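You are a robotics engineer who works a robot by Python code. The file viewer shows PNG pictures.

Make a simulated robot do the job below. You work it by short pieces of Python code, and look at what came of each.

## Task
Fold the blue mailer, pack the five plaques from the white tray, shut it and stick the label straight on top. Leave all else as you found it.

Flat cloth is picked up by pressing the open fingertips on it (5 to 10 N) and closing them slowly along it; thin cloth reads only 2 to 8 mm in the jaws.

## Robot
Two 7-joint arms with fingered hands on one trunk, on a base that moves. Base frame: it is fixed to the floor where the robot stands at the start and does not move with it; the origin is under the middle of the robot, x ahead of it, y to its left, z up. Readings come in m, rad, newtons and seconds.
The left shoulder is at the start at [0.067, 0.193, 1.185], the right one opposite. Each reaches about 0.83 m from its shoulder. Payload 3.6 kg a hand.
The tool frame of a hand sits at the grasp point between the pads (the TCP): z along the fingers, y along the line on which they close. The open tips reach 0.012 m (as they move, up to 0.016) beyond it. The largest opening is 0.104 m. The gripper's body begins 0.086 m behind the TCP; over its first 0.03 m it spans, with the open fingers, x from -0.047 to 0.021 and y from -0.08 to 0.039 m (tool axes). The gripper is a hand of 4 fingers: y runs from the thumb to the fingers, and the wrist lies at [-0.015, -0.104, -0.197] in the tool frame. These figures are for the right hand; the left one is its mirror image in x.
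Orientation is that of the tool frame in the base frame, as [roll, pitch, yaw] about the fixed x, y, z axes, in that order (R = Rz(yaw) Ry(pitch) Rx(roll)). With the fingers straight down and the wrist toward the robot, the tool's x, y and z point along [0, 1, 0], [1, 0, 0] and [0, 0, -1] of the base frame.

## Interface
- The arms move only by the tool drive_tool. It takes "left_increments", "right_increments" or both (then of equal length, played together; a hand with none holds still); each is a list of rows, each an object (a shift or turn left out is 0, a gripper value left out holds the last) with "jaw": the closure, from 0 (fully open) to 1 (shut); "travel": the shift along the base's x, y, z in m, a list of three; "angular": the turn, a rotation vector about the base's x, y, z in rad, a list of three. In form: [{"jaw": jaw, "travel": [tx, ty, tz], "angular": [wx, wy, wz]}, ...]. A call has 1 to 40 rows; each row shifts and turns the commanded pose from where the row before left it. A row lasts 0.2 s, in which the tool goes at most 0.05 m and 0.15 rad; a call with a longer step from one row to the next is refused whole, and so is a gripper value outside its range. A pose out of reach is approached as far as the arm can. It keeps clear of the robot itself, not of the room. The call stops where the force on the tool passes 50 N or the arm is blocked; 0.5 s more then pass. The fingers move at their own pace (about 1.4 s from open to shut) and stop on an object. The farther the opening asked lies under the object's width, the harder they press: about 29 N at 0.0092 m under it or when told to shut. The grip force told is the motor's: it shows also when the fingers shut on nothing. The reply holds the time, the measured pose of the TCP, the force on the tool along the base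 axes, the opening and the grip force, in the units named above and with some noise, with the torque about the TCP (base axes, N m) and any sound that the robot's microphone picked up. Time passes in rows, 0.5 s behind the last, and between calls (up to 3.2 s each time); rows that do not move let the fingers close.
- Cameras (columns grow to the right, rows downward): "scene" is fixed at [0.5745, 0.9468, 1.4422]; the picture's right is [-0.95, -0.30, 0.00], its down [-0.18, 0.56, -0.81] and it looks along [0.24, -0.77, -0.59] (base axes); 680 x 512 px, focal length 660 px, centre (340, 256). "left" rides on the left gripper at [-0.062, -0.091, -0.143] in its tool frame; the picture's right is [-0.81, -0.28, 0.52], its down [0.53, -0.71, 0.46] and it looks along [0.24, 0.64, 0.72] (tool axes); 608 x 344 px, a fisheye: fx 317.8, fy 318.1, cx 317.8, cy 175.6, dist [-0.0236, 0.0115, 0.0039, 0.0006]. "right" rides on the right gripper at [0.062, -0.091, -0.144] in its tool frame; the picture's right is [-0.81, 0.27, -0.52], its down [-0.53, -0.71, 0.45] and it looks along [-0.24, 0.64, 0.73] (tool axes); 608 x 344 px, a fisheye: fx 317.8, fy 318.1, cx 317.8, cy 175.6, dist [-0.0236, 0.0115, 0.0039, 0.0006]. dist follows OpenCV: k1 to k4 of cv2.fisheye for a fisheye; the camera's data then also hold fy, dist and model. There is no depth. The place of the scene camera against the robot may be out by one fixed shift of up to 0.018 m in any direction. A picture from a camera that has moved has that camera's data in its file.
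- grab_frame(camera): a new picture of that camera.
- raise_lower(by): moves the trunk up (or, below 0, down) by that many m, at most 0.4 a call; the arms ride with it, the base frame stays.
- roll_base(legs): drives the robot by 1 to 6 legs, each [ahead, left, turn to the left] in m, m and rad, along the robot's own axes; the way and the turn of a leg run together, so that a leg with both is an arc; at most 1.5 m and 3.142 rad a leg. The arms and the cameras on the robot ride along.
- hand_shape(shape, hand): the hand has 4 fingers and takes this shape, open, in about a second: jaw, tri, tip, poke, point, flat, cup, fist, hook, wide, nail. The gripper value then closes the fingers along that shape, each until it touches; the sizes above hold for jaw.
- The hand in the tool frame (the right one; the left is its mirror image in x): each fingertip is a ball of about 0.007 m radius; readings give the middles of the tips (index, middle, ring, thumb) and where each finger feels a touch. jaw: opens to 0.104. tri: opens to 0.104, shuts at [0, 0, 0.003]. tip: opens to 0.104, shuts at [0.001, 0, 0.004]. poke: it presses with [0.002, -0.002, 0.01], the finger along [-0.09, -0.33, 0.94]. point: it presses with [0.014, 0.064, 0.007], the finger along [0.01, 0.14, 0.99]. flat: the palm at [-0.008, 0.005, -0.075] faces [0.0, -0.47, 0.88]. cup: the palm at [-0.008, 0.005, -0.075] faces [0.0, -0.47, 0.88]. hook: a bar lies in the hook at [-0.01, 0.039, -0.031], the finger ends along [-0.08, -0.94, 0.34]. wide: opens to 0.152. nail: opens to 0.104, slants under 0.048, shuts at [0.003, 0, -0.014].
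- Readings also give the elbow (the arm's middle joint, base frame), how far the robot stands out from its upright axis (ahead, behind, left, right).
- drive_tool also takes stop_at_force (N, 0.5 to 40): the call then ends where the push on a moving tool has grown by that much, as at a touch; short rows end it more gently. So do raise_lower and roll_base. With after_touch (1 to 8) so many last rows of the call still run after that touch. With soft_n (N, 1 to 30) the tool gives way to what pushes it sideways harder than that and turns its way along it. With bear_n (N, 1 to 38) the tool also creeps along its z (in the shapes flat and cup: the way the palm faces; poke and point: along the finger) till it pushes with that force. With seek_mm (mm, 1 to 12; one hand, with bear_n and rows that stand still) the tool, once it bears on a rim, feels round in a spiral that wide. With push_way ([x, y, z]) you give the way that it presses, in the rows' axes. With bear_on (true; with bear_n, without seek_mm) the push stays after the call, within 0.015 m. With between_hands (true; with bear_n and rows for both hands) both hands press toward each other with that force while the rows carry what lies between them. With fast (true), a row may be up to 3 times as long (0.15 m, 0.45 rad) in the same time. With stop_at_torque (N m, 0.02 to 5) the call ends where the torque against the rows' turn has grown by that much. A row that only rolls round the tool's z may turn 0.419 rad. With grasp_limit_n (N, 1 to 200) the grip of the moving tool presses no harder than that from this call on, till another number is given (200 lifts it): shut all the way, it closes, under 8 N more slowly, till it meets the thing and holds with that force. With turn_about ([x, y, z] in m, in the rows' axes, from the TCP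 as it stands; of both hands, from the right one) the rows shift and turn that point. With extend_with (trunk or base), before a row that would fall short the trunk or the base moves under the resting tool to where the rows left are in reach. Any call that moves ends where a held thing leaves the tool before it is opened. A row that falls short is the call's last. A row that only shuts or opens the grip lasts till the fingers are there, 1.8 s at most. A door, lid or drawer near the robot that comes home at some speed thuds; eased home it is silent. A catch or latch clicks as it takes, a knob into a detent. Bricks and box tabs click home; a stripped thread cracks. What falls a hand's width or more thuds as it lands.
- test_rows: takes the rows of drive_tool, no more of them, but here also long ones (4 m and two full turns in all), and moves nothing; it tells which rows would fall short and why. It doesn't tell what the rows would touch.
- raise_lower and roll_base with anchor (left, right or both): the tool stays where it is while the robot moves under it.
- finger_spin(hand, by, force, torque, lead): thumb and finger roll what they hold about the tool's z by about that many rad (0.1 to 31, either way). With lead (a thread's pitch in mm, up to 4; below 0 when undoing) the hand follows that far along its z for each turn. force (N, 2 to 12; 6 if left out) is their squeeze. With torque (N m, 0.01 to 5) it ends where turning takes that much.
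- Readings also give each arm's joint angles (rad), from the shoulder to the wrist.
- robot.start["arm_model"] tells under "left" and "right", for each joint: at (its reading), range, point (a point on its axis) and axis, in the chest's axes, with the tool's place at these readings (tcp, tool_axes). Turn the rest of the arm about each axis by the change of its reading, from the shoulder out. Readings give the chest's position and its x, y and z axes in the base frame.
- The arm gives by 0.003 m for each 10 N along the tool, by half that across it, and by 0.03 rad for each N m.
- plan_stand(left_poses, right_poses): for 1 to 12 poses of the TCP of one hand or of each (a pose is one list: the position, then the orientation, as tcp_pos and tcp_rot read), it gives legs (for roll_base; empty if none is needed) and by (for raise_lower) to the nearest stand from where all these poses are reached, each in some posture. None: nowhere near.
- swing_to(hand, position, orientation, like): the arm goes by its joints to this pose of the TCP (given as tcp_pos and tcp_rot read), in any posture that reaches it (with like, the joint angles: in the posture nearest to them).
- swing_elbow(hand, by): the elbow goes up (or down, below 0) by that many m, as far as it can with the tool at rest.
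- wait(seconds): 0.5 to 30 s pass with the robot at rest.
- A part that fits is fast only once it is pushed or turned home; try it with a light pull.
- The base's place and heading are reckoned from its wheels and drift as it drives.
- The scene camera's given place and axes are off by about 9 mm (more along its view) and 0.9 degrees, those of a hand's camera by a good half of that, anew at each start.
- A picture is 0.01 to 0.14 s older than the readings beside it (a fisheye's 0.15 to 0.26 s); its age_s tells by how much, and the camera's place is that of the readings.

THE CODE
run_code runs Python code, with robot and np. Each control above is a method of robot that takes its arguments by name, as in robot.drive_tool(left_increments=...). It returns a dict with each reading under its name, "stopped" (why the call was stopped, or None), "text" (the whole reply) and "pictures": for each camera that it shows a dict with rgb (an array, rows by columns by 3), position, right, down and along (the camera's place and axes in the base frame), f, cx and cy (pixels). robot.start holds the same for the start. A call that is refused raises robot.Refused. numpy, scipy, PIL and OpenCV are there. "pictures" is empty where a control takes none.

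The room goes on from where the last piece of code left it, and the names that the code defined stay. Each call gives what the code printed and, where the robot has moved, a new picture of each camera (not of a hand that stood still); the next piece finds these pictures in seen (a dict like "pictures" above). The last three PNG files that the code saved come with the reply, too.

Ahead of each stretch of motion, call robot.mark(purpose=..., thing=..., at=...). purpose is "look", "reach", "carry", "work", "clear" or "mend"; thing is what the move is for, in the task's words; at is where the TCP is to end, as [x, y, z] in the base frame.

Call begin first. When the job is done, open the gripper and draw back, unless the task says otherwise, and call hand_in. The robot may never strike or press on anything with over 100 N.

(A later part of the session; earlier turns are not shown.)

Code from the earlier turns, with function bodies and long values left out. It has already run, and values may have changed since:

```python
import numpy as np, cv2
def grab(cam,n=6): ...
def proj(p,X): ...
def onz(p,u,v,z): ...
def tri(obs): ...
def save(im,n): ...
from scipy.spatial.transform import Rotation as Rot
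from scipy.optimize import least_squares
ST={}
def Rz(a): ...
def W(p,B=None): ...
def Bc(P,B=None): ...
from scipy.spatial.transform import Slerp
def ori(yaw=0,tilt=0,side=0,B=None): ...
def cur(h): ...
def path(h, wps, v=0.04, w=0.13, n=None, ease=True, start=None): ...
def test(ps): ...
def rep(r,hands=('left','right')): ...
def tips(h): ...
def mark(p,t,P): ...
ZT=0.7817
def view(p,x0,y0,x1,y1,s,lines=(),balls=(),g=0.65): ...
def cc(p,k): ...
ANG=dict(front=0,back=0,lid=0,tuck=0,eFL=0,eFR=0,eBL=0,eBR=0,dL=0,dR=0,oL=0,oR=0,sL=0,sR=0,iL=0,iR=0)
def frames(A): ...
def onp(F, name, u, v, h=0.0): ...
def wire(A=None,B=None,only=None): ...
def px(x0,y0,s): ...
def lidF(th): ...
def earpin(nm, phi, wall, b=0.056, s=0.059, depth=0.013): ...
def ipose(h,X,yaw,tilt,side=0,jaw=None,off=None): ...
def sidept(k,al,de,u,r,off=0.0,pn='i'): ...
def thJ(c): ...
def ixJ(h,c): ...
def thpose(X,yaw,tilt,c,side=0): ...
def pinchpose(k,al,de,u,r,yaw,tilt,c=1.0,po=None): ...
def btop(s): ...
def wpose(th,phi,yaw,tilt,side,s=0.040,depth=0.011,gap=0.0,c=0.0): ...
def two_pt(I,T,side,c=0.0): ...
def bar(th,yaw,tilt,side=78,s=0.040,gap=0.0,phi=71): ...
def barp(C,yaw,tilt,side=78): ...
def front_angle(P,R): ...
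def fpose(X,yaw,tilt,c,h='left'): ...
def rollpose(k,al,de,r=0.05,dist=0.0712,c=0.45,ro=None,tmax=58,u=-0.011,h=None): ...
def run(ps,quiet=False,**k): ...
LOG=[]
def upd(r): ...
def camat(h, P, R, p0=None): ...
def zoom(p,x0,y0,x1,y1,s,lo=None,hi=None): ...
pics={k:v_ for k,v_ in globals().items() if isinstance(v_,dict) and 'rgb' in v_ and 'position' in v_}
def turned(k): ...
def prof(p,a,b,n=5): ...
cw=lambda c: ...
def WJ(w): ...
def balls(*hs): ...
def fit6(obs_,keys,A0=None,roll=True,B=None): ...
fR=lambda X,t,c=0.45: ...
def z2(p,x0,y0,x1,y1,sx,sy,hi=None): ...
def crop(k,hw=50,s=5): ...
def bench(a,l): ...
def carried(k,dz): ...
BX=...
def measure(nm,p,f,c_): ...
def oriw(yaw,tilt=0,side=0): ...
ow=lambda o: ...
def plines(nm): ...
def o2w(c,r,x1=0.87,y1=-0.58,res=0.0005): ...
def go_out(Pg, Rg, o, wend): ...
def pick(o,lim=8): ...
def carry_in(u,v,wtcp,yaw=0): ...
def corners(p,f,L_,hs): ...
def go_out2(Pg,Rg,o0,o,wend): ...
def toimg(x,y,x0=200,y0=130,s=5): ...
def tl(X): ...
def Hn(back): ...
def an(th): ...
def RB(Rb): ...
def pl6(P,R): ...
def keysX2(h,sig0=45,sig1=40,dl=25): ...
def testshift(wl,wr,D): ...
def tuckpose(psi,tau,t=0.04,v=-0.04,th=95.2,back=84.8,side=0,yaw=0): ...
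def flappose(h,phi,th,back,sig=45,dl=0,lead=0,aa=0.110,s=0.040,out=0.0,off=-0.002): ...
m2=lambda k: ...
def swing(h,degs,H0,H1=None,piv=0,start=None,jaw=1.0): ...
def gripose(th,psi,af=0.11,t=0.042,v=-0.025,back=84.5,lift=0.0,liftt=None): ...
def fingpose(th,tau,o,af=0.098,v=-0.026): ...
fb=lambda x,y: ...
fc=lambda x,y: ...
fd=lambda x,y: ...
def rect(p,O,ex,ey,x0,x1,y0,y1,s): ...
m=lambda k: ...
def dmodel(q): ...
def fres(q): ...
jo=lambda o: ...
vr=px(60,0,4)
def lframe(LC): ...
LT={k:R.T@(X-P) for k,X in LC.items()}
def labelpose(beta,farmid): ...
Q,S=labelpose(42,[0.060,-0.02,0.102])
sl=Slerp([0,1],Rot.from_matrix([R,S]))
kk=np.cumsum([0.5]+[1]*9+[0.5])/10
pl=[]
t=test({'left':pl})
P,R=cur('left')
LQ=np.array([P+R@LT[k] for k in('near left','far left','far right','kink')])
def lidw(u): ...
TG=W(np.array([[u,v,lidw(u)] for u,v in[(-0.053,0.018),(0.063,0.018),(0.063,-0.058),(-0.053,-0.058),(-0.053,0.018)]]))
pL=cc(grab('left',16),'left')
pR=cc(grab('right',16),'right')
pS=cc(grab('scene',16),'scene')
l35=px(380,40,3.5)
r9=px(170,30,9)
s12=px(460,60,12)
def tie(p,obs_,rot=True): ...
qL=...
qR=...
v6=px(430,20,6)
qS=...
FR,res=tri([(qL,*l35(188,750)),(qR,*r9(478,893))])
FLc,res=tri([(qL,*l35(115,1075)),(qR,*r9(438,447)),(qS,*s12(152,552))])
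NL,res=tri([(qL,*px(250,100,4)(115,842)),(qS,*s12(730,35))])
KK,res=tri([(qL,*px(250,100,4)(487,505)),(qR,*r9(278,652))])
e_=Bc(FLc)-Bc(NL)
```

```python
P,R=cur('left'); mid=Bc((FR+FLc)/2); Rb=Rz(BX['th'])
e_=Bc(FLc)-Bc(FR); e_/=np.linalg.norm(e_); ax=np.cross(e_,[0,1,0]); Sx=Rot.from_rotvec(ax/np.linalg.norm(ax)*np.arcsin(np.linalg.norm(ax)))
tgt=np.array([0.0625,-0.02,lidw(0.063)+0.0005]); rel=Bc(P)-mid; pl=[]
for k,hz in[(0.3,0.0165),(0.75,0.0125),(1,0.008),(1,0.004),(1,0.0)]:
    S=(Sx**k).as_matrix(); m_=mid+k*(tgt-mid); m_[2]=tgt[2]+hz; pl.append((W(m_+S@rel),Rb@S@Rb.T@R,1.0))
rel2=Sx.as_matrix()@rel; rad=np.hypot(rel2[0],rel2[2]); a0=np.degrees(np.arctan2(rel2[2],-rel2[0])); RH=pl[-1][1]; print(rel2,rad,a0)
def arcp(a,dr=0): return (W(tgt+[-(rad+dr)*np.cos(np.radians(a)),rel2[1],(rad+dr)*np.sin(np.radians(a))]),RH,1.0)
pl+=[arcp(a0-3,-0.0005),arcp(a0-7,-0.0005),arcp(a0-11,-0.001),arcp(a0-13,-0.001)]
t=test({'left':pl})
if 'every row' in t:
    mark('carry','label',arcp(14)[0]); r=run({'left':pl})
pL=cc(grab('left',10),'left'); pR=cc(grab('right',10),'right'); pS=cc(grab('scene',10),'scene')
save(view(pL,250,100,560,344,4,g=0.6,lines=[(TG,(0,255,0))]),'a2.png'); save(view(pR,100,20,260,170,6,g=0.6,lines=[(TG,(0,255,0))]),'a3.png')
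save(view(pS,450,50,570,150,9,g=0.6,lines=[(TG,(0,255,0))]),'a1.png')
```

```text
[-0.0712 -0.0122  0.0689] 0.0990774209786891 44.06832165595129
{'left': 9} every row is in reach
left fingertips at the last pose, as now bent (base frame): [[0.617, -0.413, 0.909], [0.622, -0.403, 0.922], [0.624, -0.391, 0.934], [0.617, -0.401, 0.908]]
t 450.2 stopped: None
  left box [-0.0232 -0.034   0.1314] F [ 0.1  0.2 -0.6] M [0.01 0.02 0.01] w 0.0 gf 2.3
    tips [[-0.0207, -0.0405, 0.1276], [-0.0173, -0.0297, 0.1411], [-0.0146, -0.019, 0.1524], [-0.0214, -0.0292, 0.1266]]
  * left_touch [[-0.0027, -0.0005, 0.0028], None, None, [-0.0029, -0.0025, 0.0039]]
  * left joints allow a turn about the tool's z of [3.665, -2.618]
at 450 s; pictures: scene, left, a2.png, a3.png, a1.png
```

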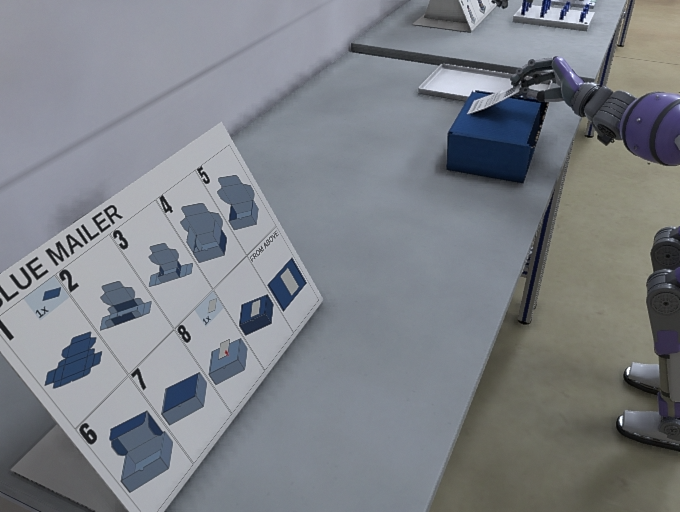

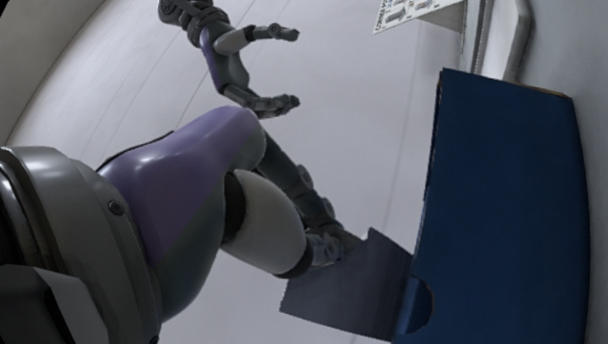

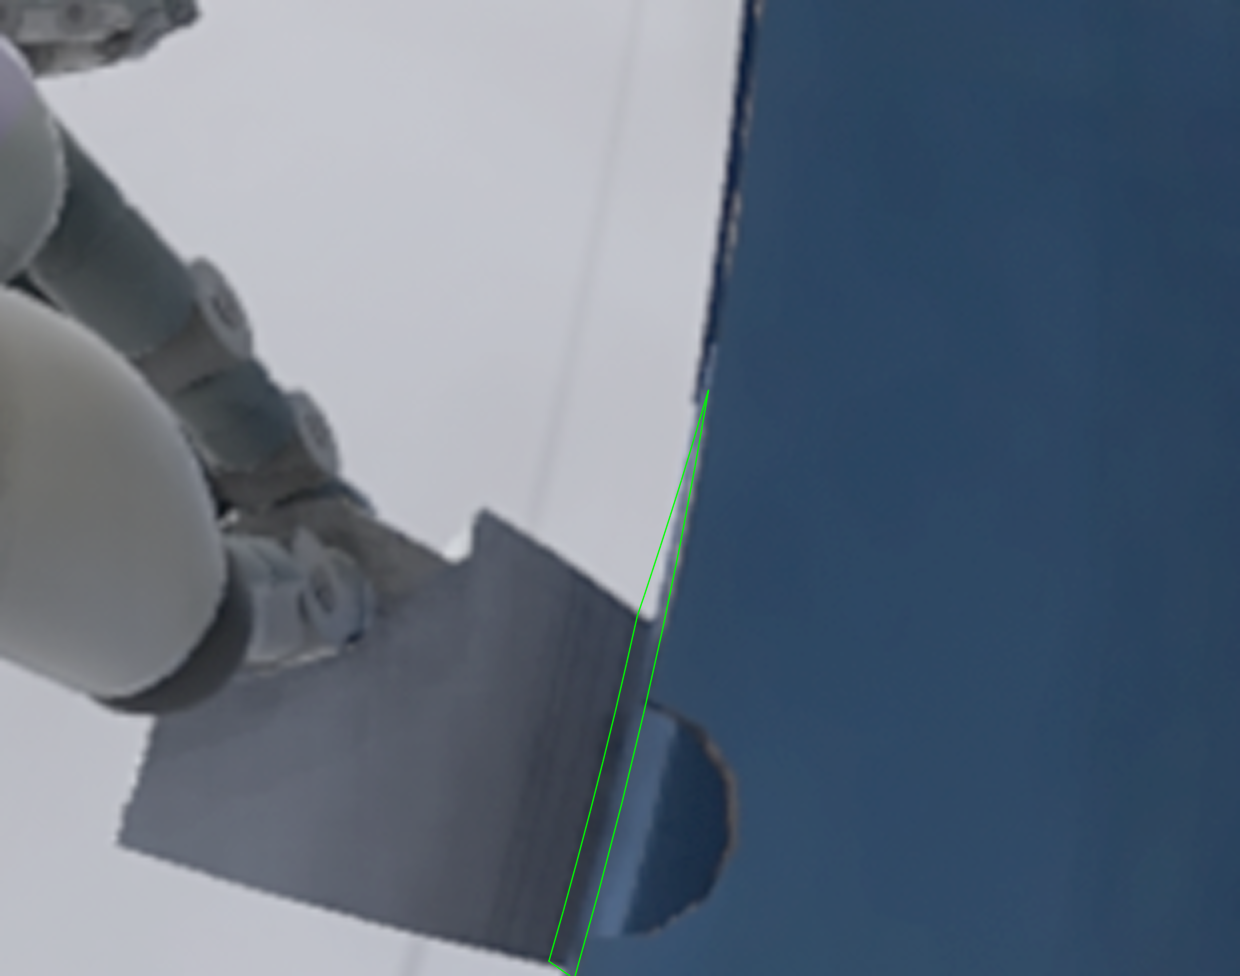

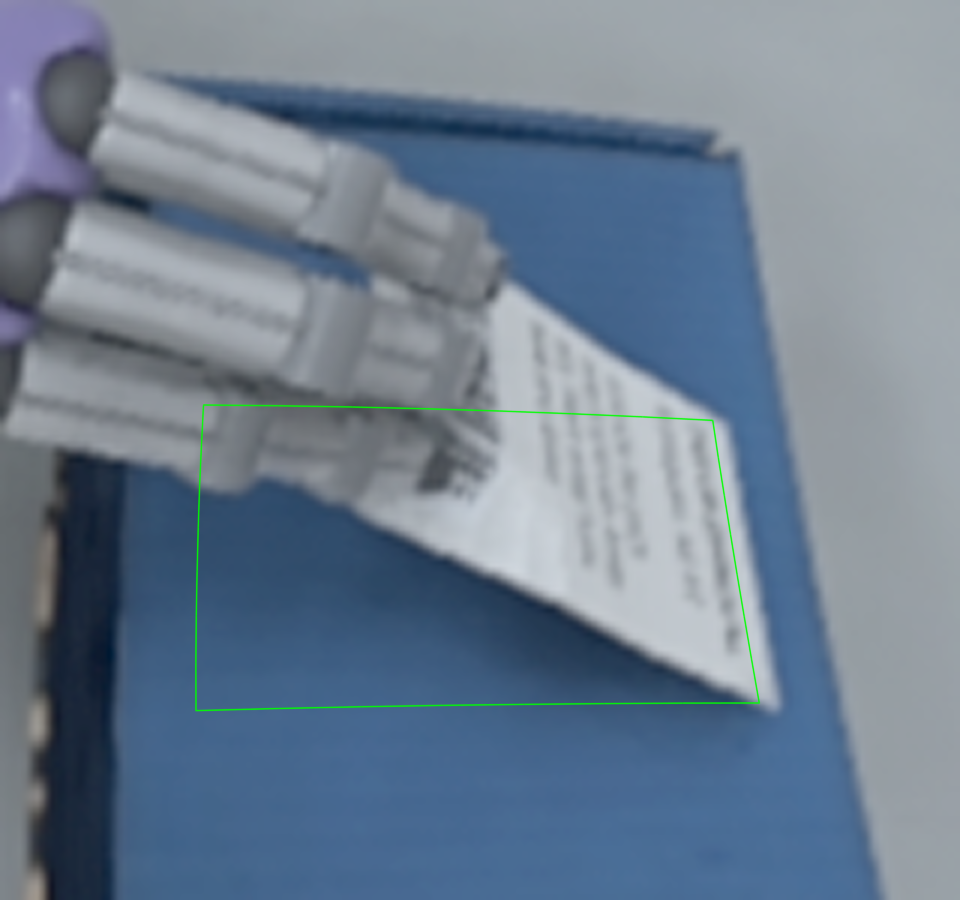

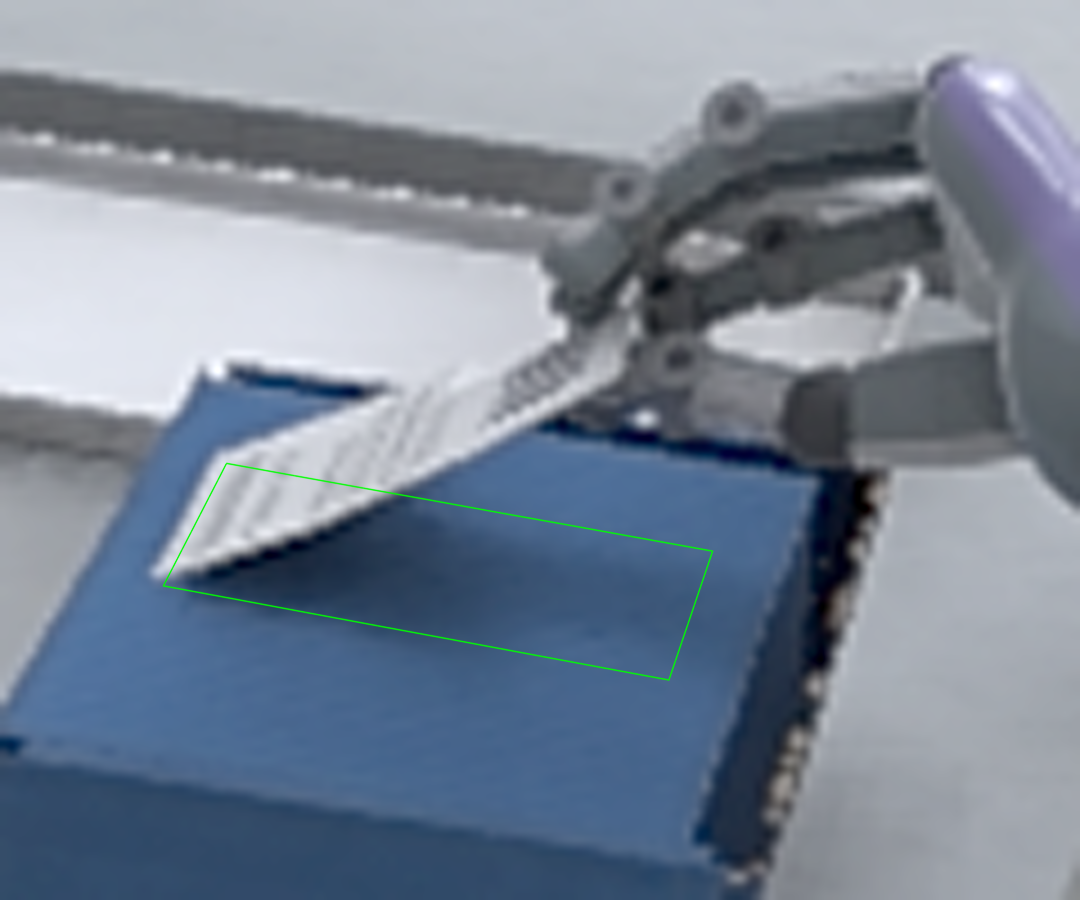

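```python
pl=[arcp(a,dr) for a,dr in[(29,-0.001),(25,-0.0005),(20,0.0),(16,0.0),(13.5,0.0)]]
t=test({'left':pl})
if 'every row' in t:
    mark('carry','label',pl[-1][0]); r=run({'left':pl},stop_at_force=4)
pL=cc(grab('left',10),'left'); pR=cc(grab('right',10),'right'); pS=cc(grab('scene',10),'scene')
save(view(pL,250,100,560,344,4,g=0.6),'a2.png'); save(view(pR,100,20,260,170,6,g=0.6,lines=[(TG,(0,255,0))]),'a3.png')
save(view(pS,450,60,590,170,8,g=0.6,lines=[(TG,(0,255,0))]),'a1.png')
```

```text
{'left': 5} every row is in reach
left fingertips at the last pose, as now bent (base frame): [[0.607, -0.41, 0.882], [0.611, -0.4, 0.895], [0.614, -0.388, 0.907], [0.607, -0.398, 0.881]]
t 452.4 stopped: stopped in row 5 (left hand): the force on the tool changed by as much as was asked; the commanded pose now lies on the row's line, as far along as the tool got
  left box [-0.0324 -0.0315  0.107 ] F [-1.   0.8  0.9] M [ 0.02 -0.03 -0.06] w 0.0 gf 2.4
    tips [[-0.0298, -0.038, 0.1039], [-0.0263, -0.0272, 0.1166], [-0.0234, -0.0164, 0.1279], [-0.0302, -0.0268, 0.103]]
  * left_touch [[-0.0028, -0.0007, 0.0047], [0.0062, 0.0013, 0.0011], None, [-0.0012, -0.0011, 0.003]]
  * left joints allow a turn about the tool's z of [0.349, -2.793]
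  * stopped in row 5 (left hand) the force on the tool changed by as much as was asked; the commanded pose now lies on the row's line, as far along as the tool got
at 452 s; pictures: scene, left, a2.png, a3.png, a1.png
```

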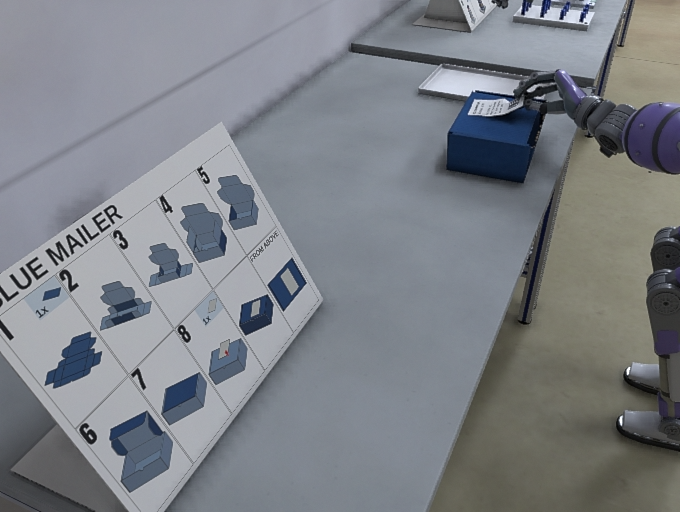

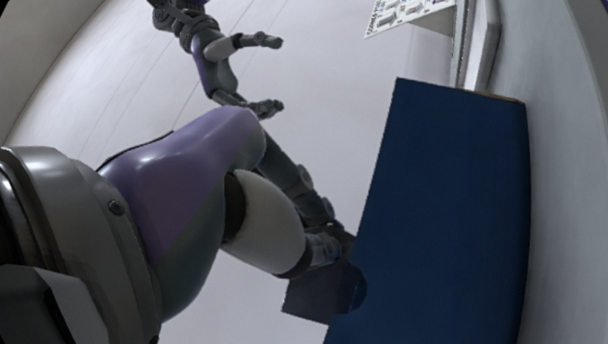

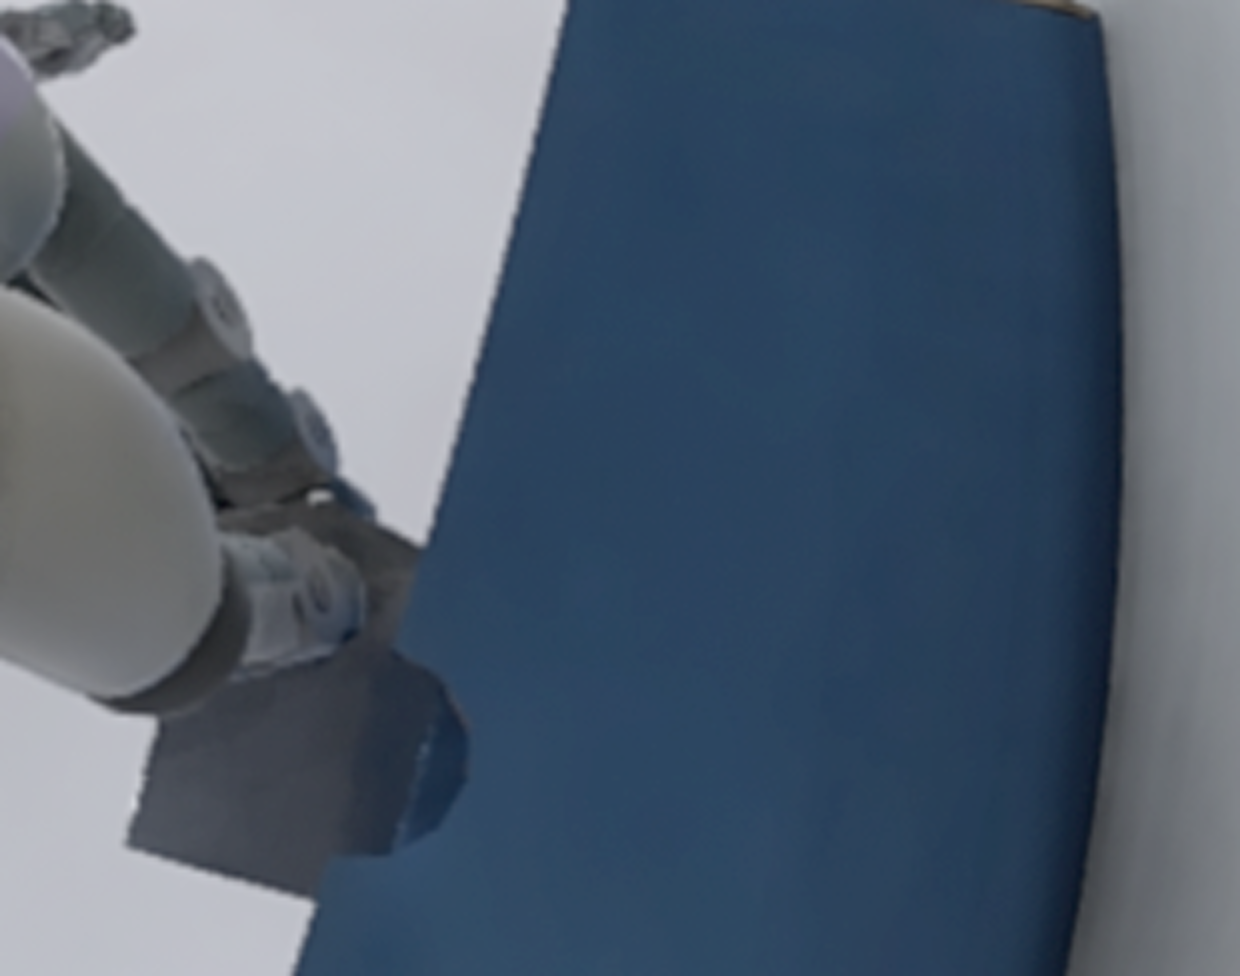

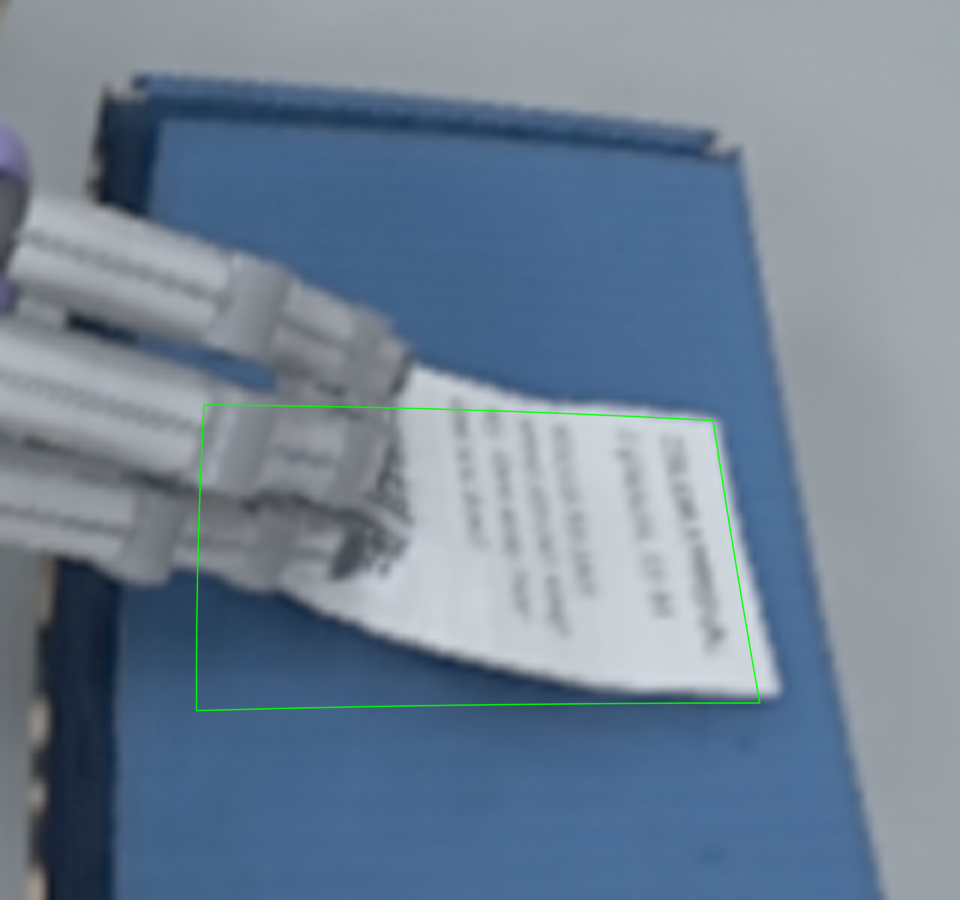

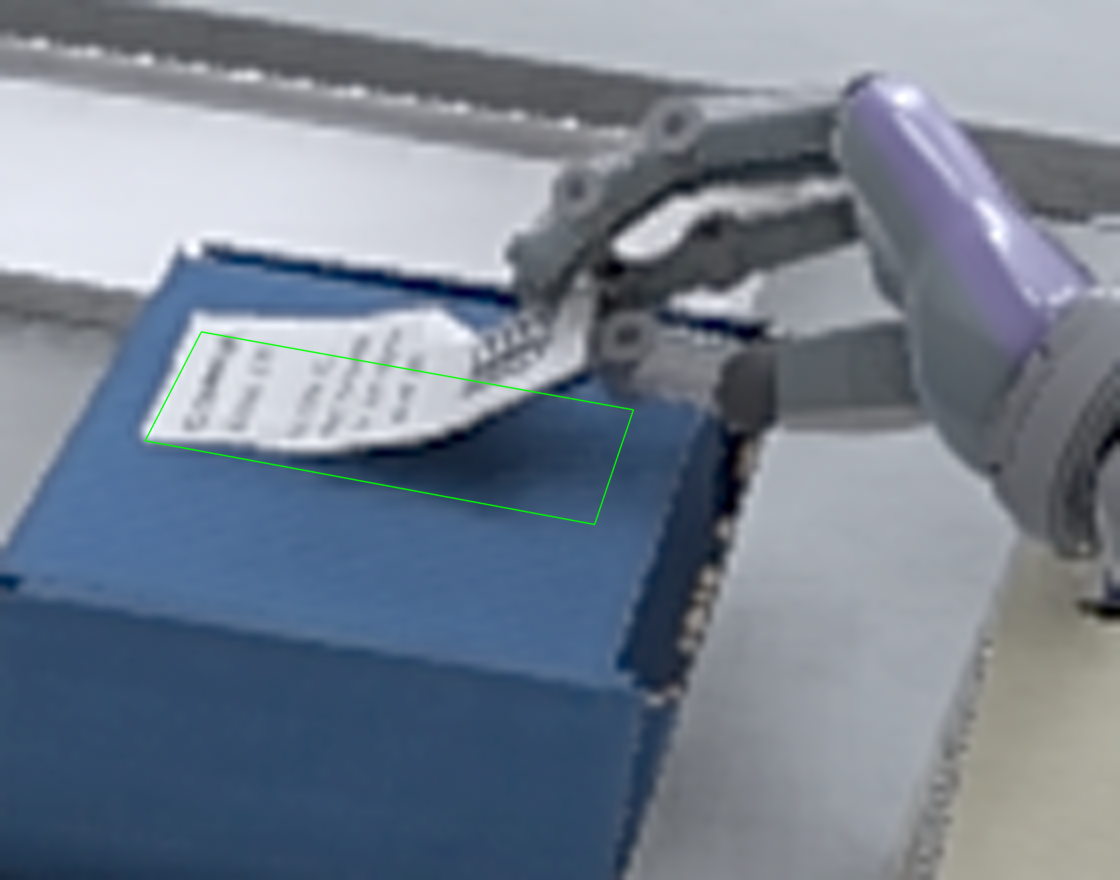

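```python
r6=px(100,20,6); qR=tie(pR,[('back',(0.158,0.1175),r6(741,148)),('front',(-0.157,0.1175),r6(105,86)),('lid',(0.3095,0.111),r6(163,120))])
print('far left',Bc(onz(qR,*r6(720,420),ZT+0.0815)).round(4),'left edge',Bc(onz(qR,*r6(600,404),ZT+0.080)).round(4))
s8=px(450,60,8); X,res=tri([(qR,*r6(783,695)),(pS,*s8(193,313))]); print('far right',Bc(X).round(4),res)
Rg=ori(35,-3,0); 
for sd in(-6,6):
    Rt=ori(35,-3,sd); print(sd,(np.array([[0.006,0.007,0.004],[-0.011,0.007,0.004],[-0.027,0.008,0],[0,-0.008,0.003]])@Rt.T)[:,2].round(4))
Rg=ori(35,-3,0); G=W([0.04,-0.016,lidw(0.04)+0.012+0.008])
pr=path('right',[(W([0.042,-0.12,0.20]),ori(42,-2),ow(0.03)),(W([0.044,-0.03,0.135]),Rg,ow(0.006)),(G,Rg,ow(0.004))],v=0.04)
t=test({'right':pr})
if 'every row' in t:
    mark('reach','label',G-[0,0,0.008]); r=run({'right':pr})
    mark('work','label',G-[0,0,0.008]); r=upd(robot.drive_tool(right_increments=[{'travel':[0,0,-0.004]}]*4,stop_at_force=6)); rep(r)
pR=cc(grab('right',10),'right'); pS=cc(grab('scene',10),'scene')
save(view(pR,100,60,440,344,3.5,g=0.6,lines=[(TG,(0,255,0))]),'a3.png')
save(view(pS,450,60,590,170,8,g=0.6,lines=[(TG,(0,255,0))]),'a1.png')
```

```text
tie [ 0.0004  0.0006 -0.0002  0.0007 -0.0012  0.0001] [-0.3 -0.3  0.5 -0.3 -0.1  0.5]
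far left [0.0652 0.0187 0.0815] left edge [0.0372 0.0219 0.08  ]
far right [ 0.0665 -0.0585  0.0858] [0.0005, 0.0005]
-6 [-0.005  -0.0032  0.0024 -0.0026]
6 [-0.0037 -0.0055 -0.0032 -0.0026]
{'right': 8} every row is in reach
right fingertips at the last pose, as now bent (base frame): [[0.708, -0.367, 0.875], [0.717, -0.382, 0.875], [0.727, -0.395, 0.878], [0.646, -0.412, 0.88]]
t 454.5 stopped: None
  right box [ 0.0398 -0.0159  0.1004] F [0.7 0.2 0.1] M [-0.01  0.04  0.01] w 0.0073 gf 5.3
    tips [[0.0421, -0.0073, 0.0956], [0.0544, -0.0197, 0.096], [0.0642, -0.0332, 0.1001], [0.0315, -0.0217, 0.0985]]
  * left_touch [[-0.0027, -0.0016, 0.0038], [0.0061, 0.0004, 0.0008], None, [-0.0023, -0.0005, 0.0034]]
  * right joints allow a turn about the tool's z of [0.873, -0.873]
t 455.9 stopped: stopped in row 4 (right hand): the force on the tool changed by as much as was asked; the commanded pose now lies on the row's line, as far along as the tool got
  left box [-0.0325 -0.0321  0.1072] F [0.3 0.  1.5] M [-0.    0.02  0.02] w 0.0 gf 2.8
    tips [[-0.0299, -0.0386, 0.1041], [-0.0265, -0.0278, 0.1168], [-0.0236, -0.0171, 0.1281], [-0.0302, -0.0267, 0.1021]]
  right box [ 0.0423 -0.015   0.0909] F [0.3 0.6 2.4] M [0.04 0.03 0.01] w 0.0041 gf 0.0
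    tips [[0.0463, -0.0049, 0.0868], [0.0554, -0.0184, 0.0869], [0.0667, -0.0323, 0.0905], [0.034, -0.021, 0.0885]]
  * left_touch [[-0.0026, -0.0011, 0.0039], [0.0056, 0.0006, 0.0009], None, [-0.0019, -0.0012, 0.0028]]
  * right_touch [[0.0082, 0.0098, 0.0119], None, None, None]
  * right joints allow a turn about the tool's z of [0.873, -0.873]
  * stopped in row 4 (right hand) the force on the tool changed by as much as was asked; the commanded pose now lies on the row's line, as far along as the tool got
at 456 s; pictures: scene, right, a3.png, a1.png
```

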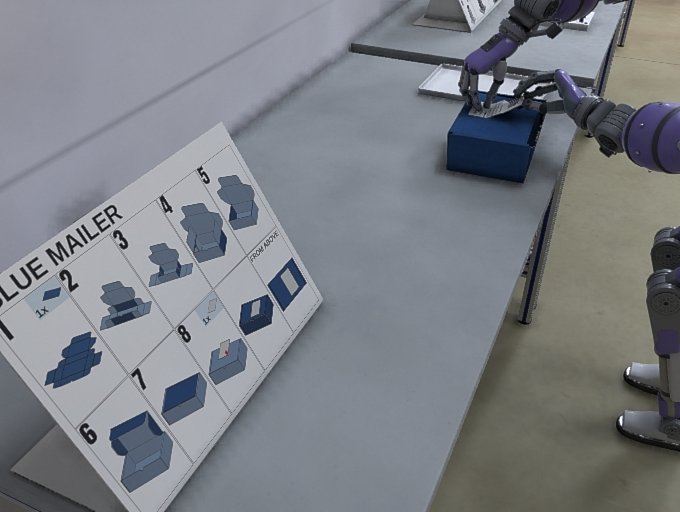

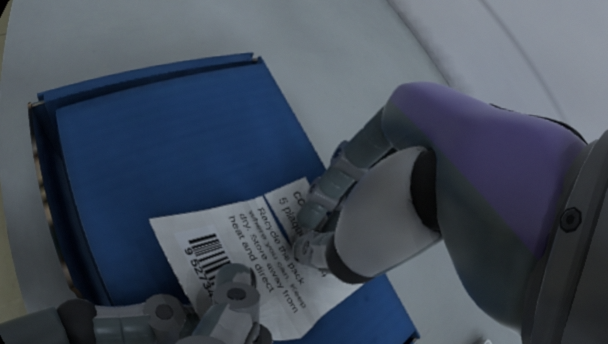

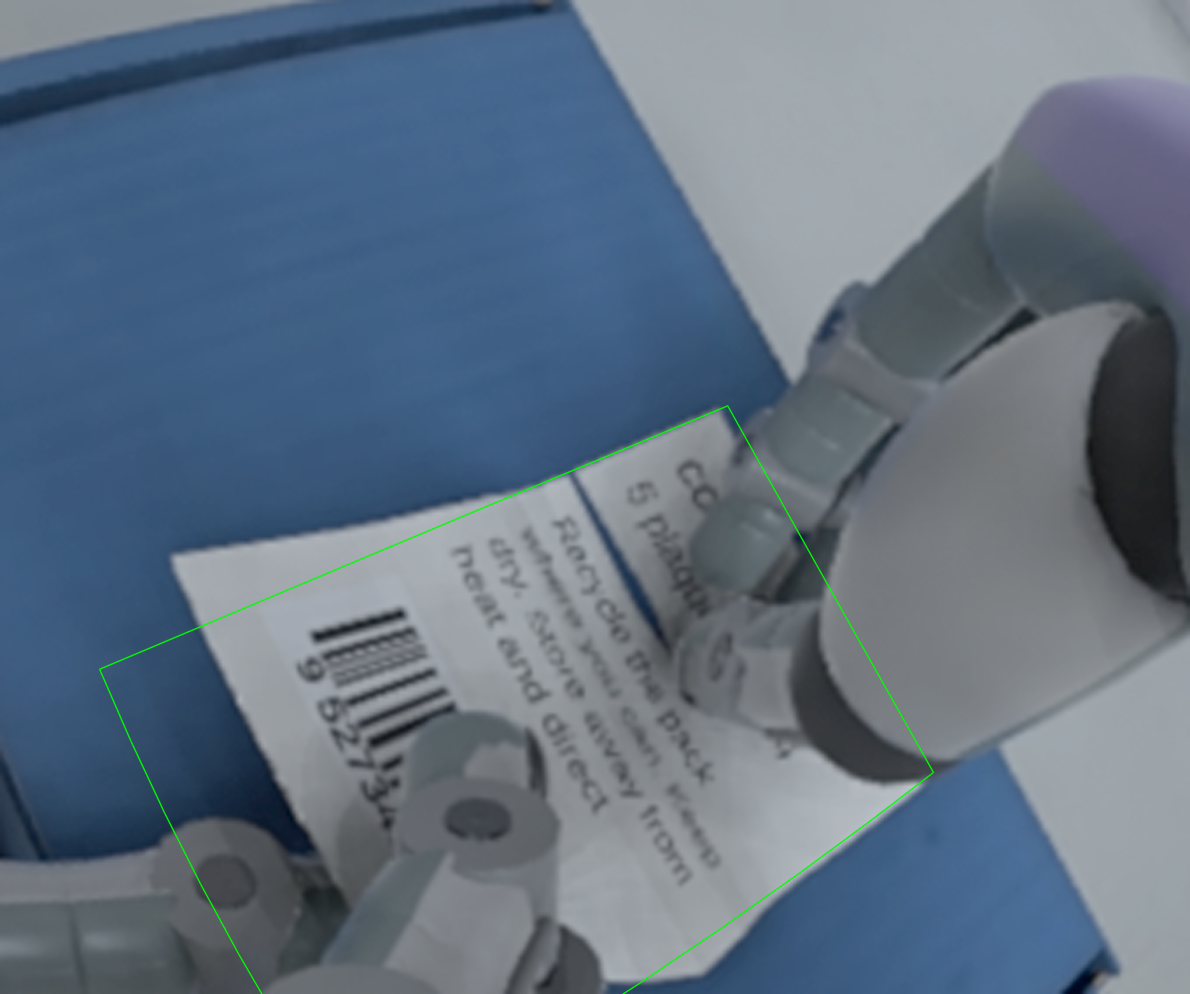

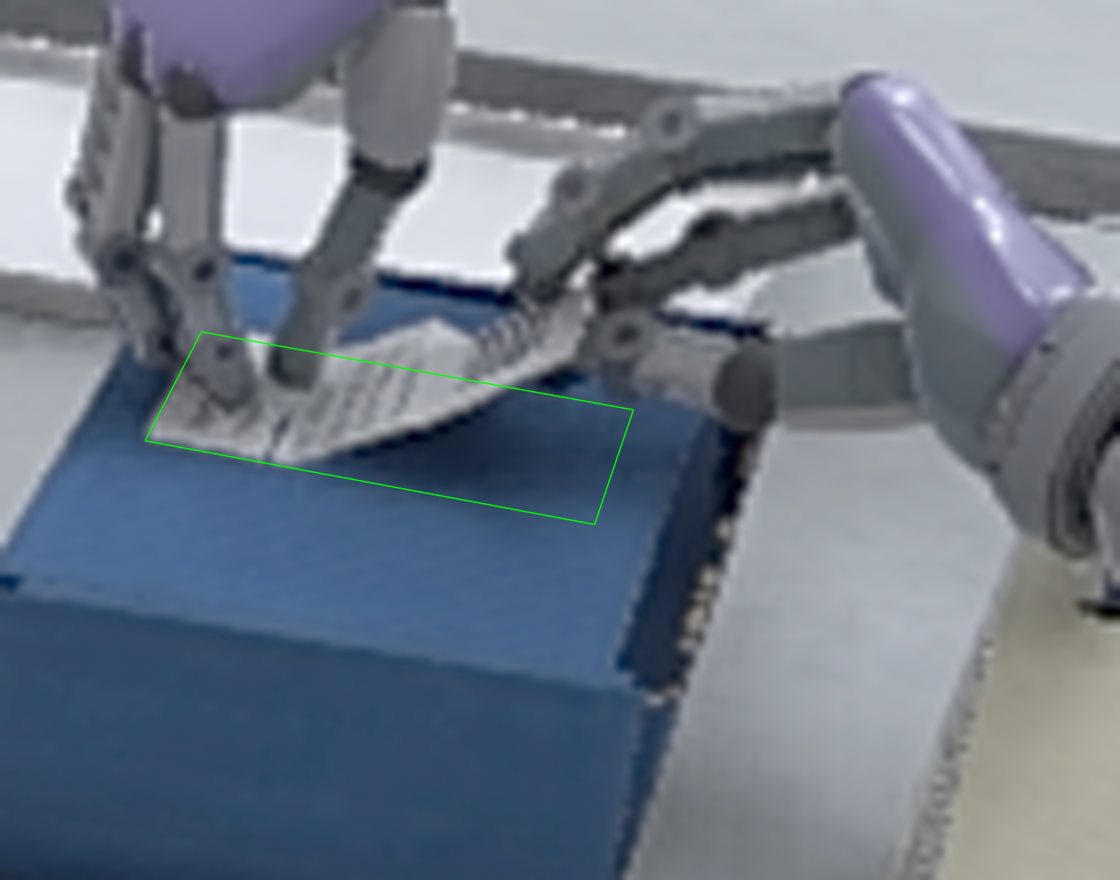

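```python
P,R=cur('left'); b=Bc(P)
pl=[(W(b+d),R,jo(o)) for d,o in[([0.001,0,0.002],0.008),([0.0,0,0.004],0.016),([-0.004,0,0.005],0.02),([-0.016,0.001,0.007],0.02),([-0.034,0.002,0.012],0.02),([-0.052,0.006,0.02],0.02),([-0.06,0.012,0.027],0.02)]]
t=test({'left':pl})
if 'every row' in t:
    mark('clear','label',pl[-1][0]); r=run({'left':pl}); rep(r,['right'])
pR=cc(grab('right',10),'right'); pS=cc(grab('scene',10),'scene'); pL=cc(grab('left',6),'left')
save(view(pR,80,90,420,344,3.5,g=0.6,lines=[(TG,(0,255,0))]),'a3.png')
save(view(pS,450,60,590,170,8,g=0.6,lines=[(TG,(0,255,0))]),'a1.png'); save(view(pL,250,100,560,344,4,g=0.6),'a2.png')
```

```text
{'left': 7} every row is in reach
left fingertips at the last pose, as now bent (base frame): [[0.548, -0.396, 0.912], [0.553, -0.386, 0.924], [0.555, -0.374, 0.937], [0.549, -0.383, 0.911]]
t 457.8 stopped: None
  left box [-0.0934 -0.0209  0.1309] F [ 0.4 -0.5 -0.8] M [-0.01  0.03  0.01] w 0.0254 gf 0.1
    tips [[-0.0884, -0.0389, 0.1349], [-0.0833, -0.0279, 0.1472], [-0.0819, -0.0178, 0.1613], [-0.095, -0.0041, 0.1169]]
  * left_touch [None, None, None, [-0.0045, -0.0149, 0.0023]]
  * right_touch [[0.0094, 0.0091, 0.0123], None, None, None]
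  * left joints allow a turn about the tool's z of [0.524, -2.793]
t 457.8 stopped: None
  right box [ 0.0396 -0.0141  0.0922] F [-0.6  0.4  2.8] M [0.05 0.02 0.06] w 0.004 gf 0.1
    tips [[0.0422, -0.0047, 0.0881], [0.0527, -0.0174, 0.0882], [0.0641, -0.0313, 0.0918], [0.0313, -0.0201, 0.0898]]
  * left_touch [None, None, None, [-0.0045, -0.0149, 0.0023]]
  * right_touch [[0.0094, 0.0091, 0.0123], None, None, None]
  * left joints allow a turn about the tool's z of [0.524, -2.793]
at 458 s; pictures: scene, left, a3.png, a1.png, a2.png
```

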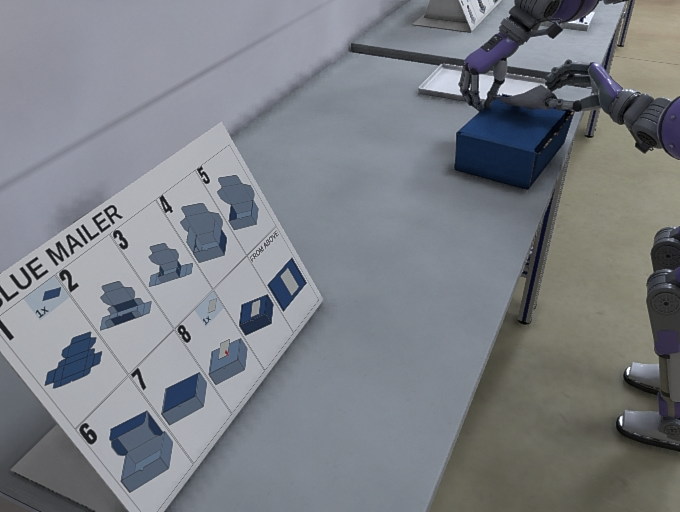

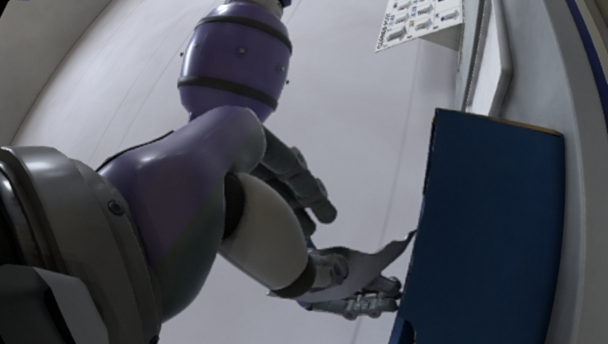

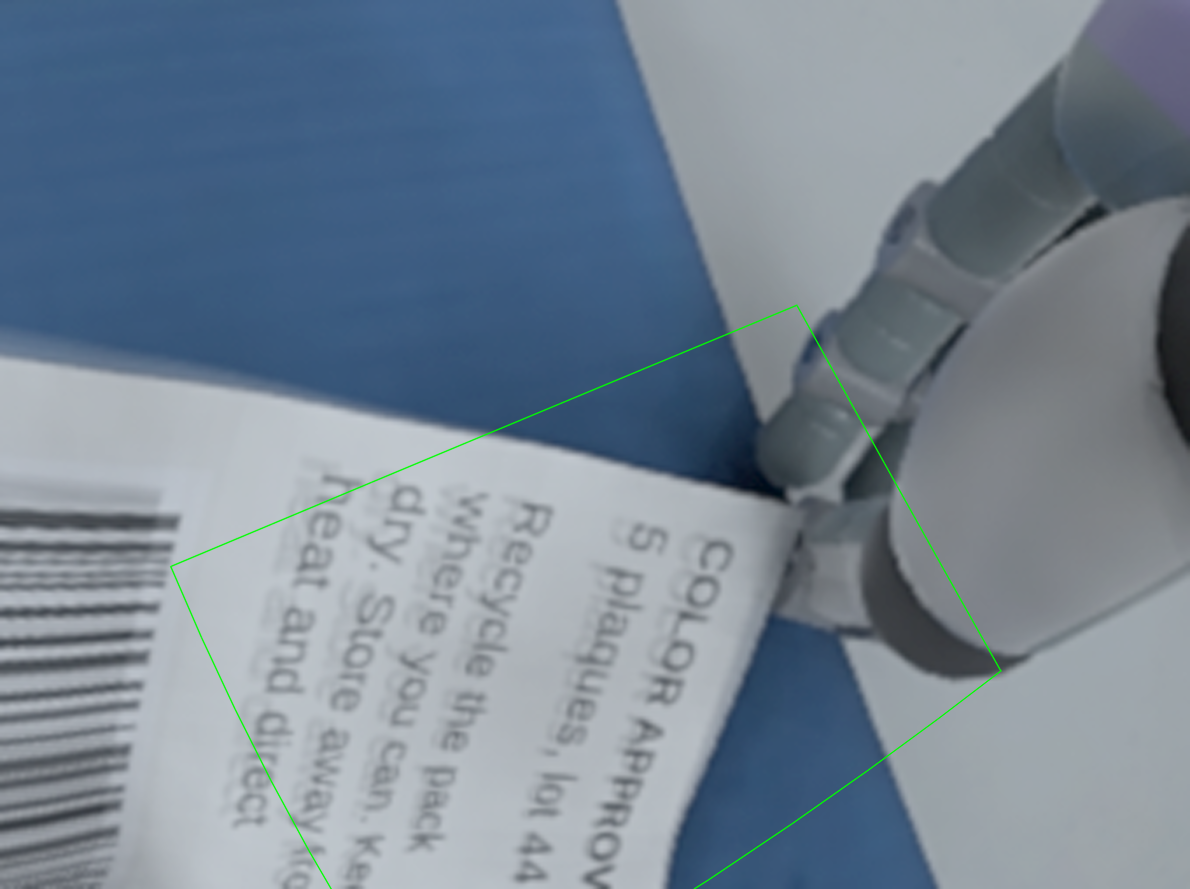

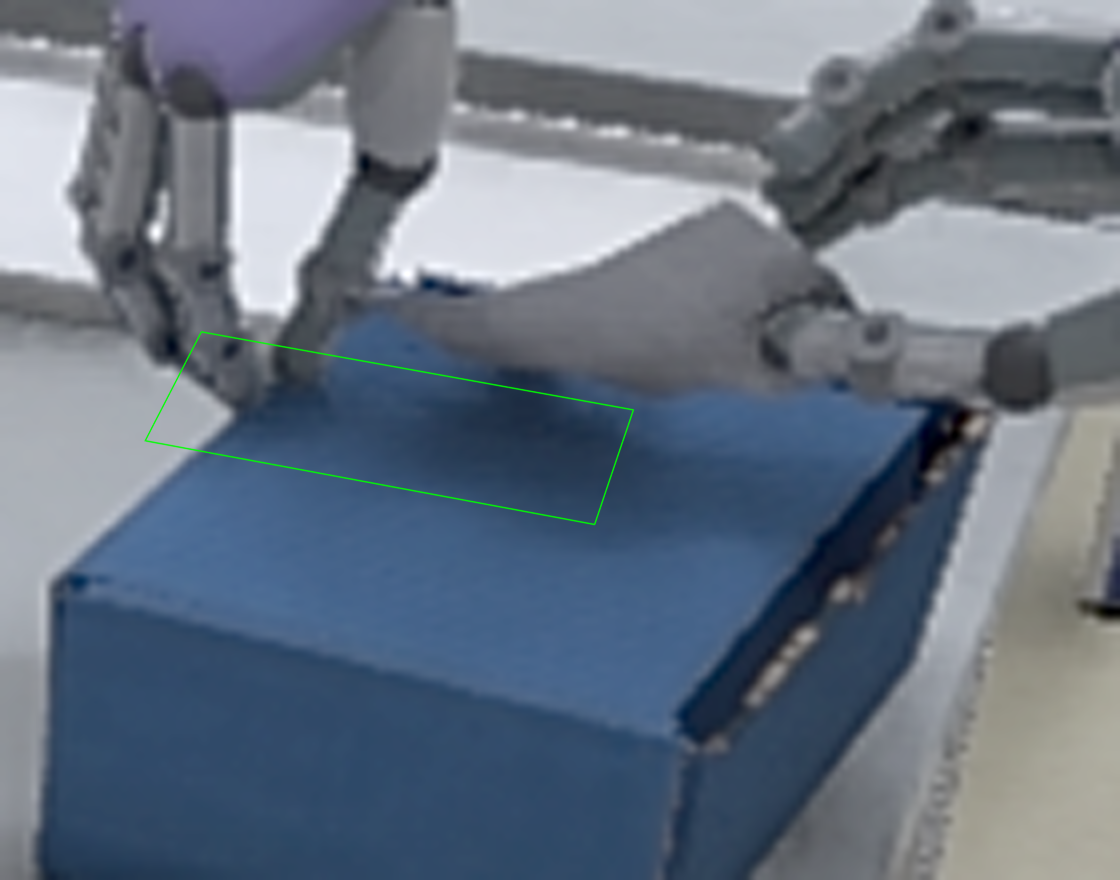

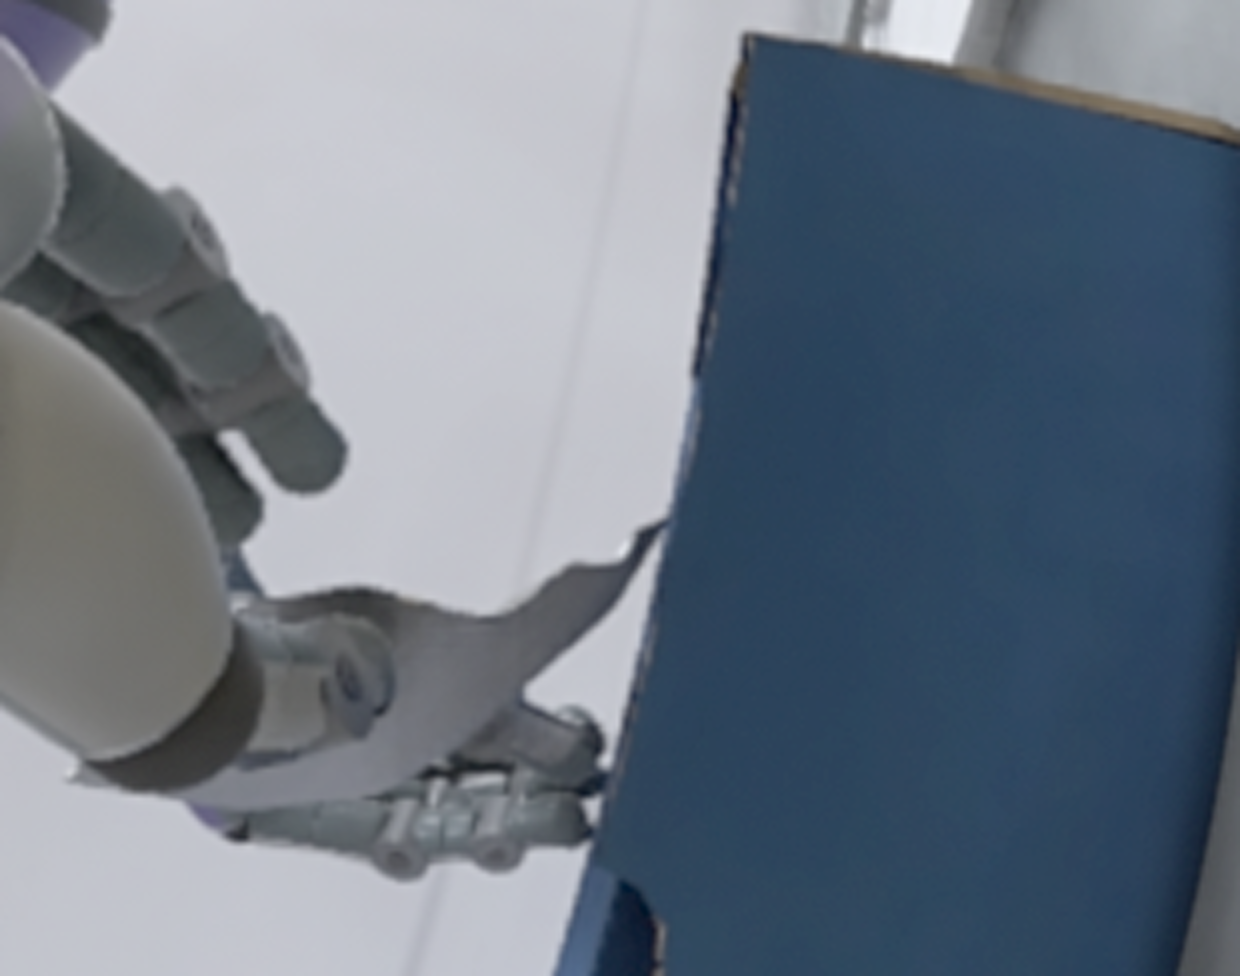

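```python
pR=cc(grab('right',10),'right'); pS=cc(grab('scene',16),'scene'); pL=cc(grab('left',12),'left'); pics['Li']=pL; pics['Ri']=pR; pics['Si']=pS
save(view(pR,0,0,608,344,2,g=0.6,balls=balls('left')),'a3.png')
save(view(pS,445,55,600,195,7,g=0.6,balls=balls('left')),'a1.png'); save(view(pL,255,200,430,330,7,g=0.55),'a2.png')
print(LOG[-1])
```

```text
time_s: 457.8
left_tcp_pos: [0.5448, -0.3895, 0.9126]
left_tcp_rot: [2.076, -0.843, 1.044]
left_force: [0.4, -0.5, -0.8]
left_moment: [-0.01, 0.03, 0.01]
left_gripper_width: 0.0254
left_finger_force: 0.1
left_shape: jaw
left_fingertips: [[-0.0062, 0.0174, 0.0047], [0.0111, 0.0165, 0.0048], [0.028, 0.0168, 0.0009], [-0.0009, -0.0218, 0.0019]]
left_touch: [-, -, -, [-0.0045, -0.0149, 0.0023]]
left_joint angles: [0.182, 1.169, -0.635, 2.258, -1.707, -0.613, 1.538]
left_elbow: [0.2114, -0.0484, 1.0463]
right_tcp_pos: [0.678, -0.3909, 0.8739]
right_tcp_rot: [-3.093, 0.0, 2.122]
right_force: [-0.6, 0.4, 2.8]
right_moment: [0.05, 0.02, 0.06]
right_gripper_width: 0.004
right_finger_force: 0.1
right_shape: wide
right_fingertips: [[0.0062, 0.0077, 0.0037], [-0.0103, 0.009, 0.0036], [-0.0282, 0.0101, -0.0001], [-0.0002, -0.0101, 0.0029]]
right_touch: [[0.0094, 0.0091, 0.0123], -, -, -]
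right_joint angles: [1.641, -0.084, -1.358, 1.15, 0.801, -1.105, 0.578]
right_elbow: [0.4418, -0.6928, 1.0743]
left joints allow a turn about the tool's z of: [0.524, -2.793]
trunk travel left (down, up): [-0.419, 0.117]
robot x, y, heading: [0.1097, -0.5158, -0.113]
stands out: [0.613, 0.26, 0.549, 0.26]
chest position: [0.1557, -0.5191, 1.1954]
chest axes: [[0.8882, -0.1061, -0.4471], [0.1186, 0.9929, 0.0], [0.444, -0.0531, 0.8945]]
at 458 s; pictures: a3.png, a1.png, a2.png
```

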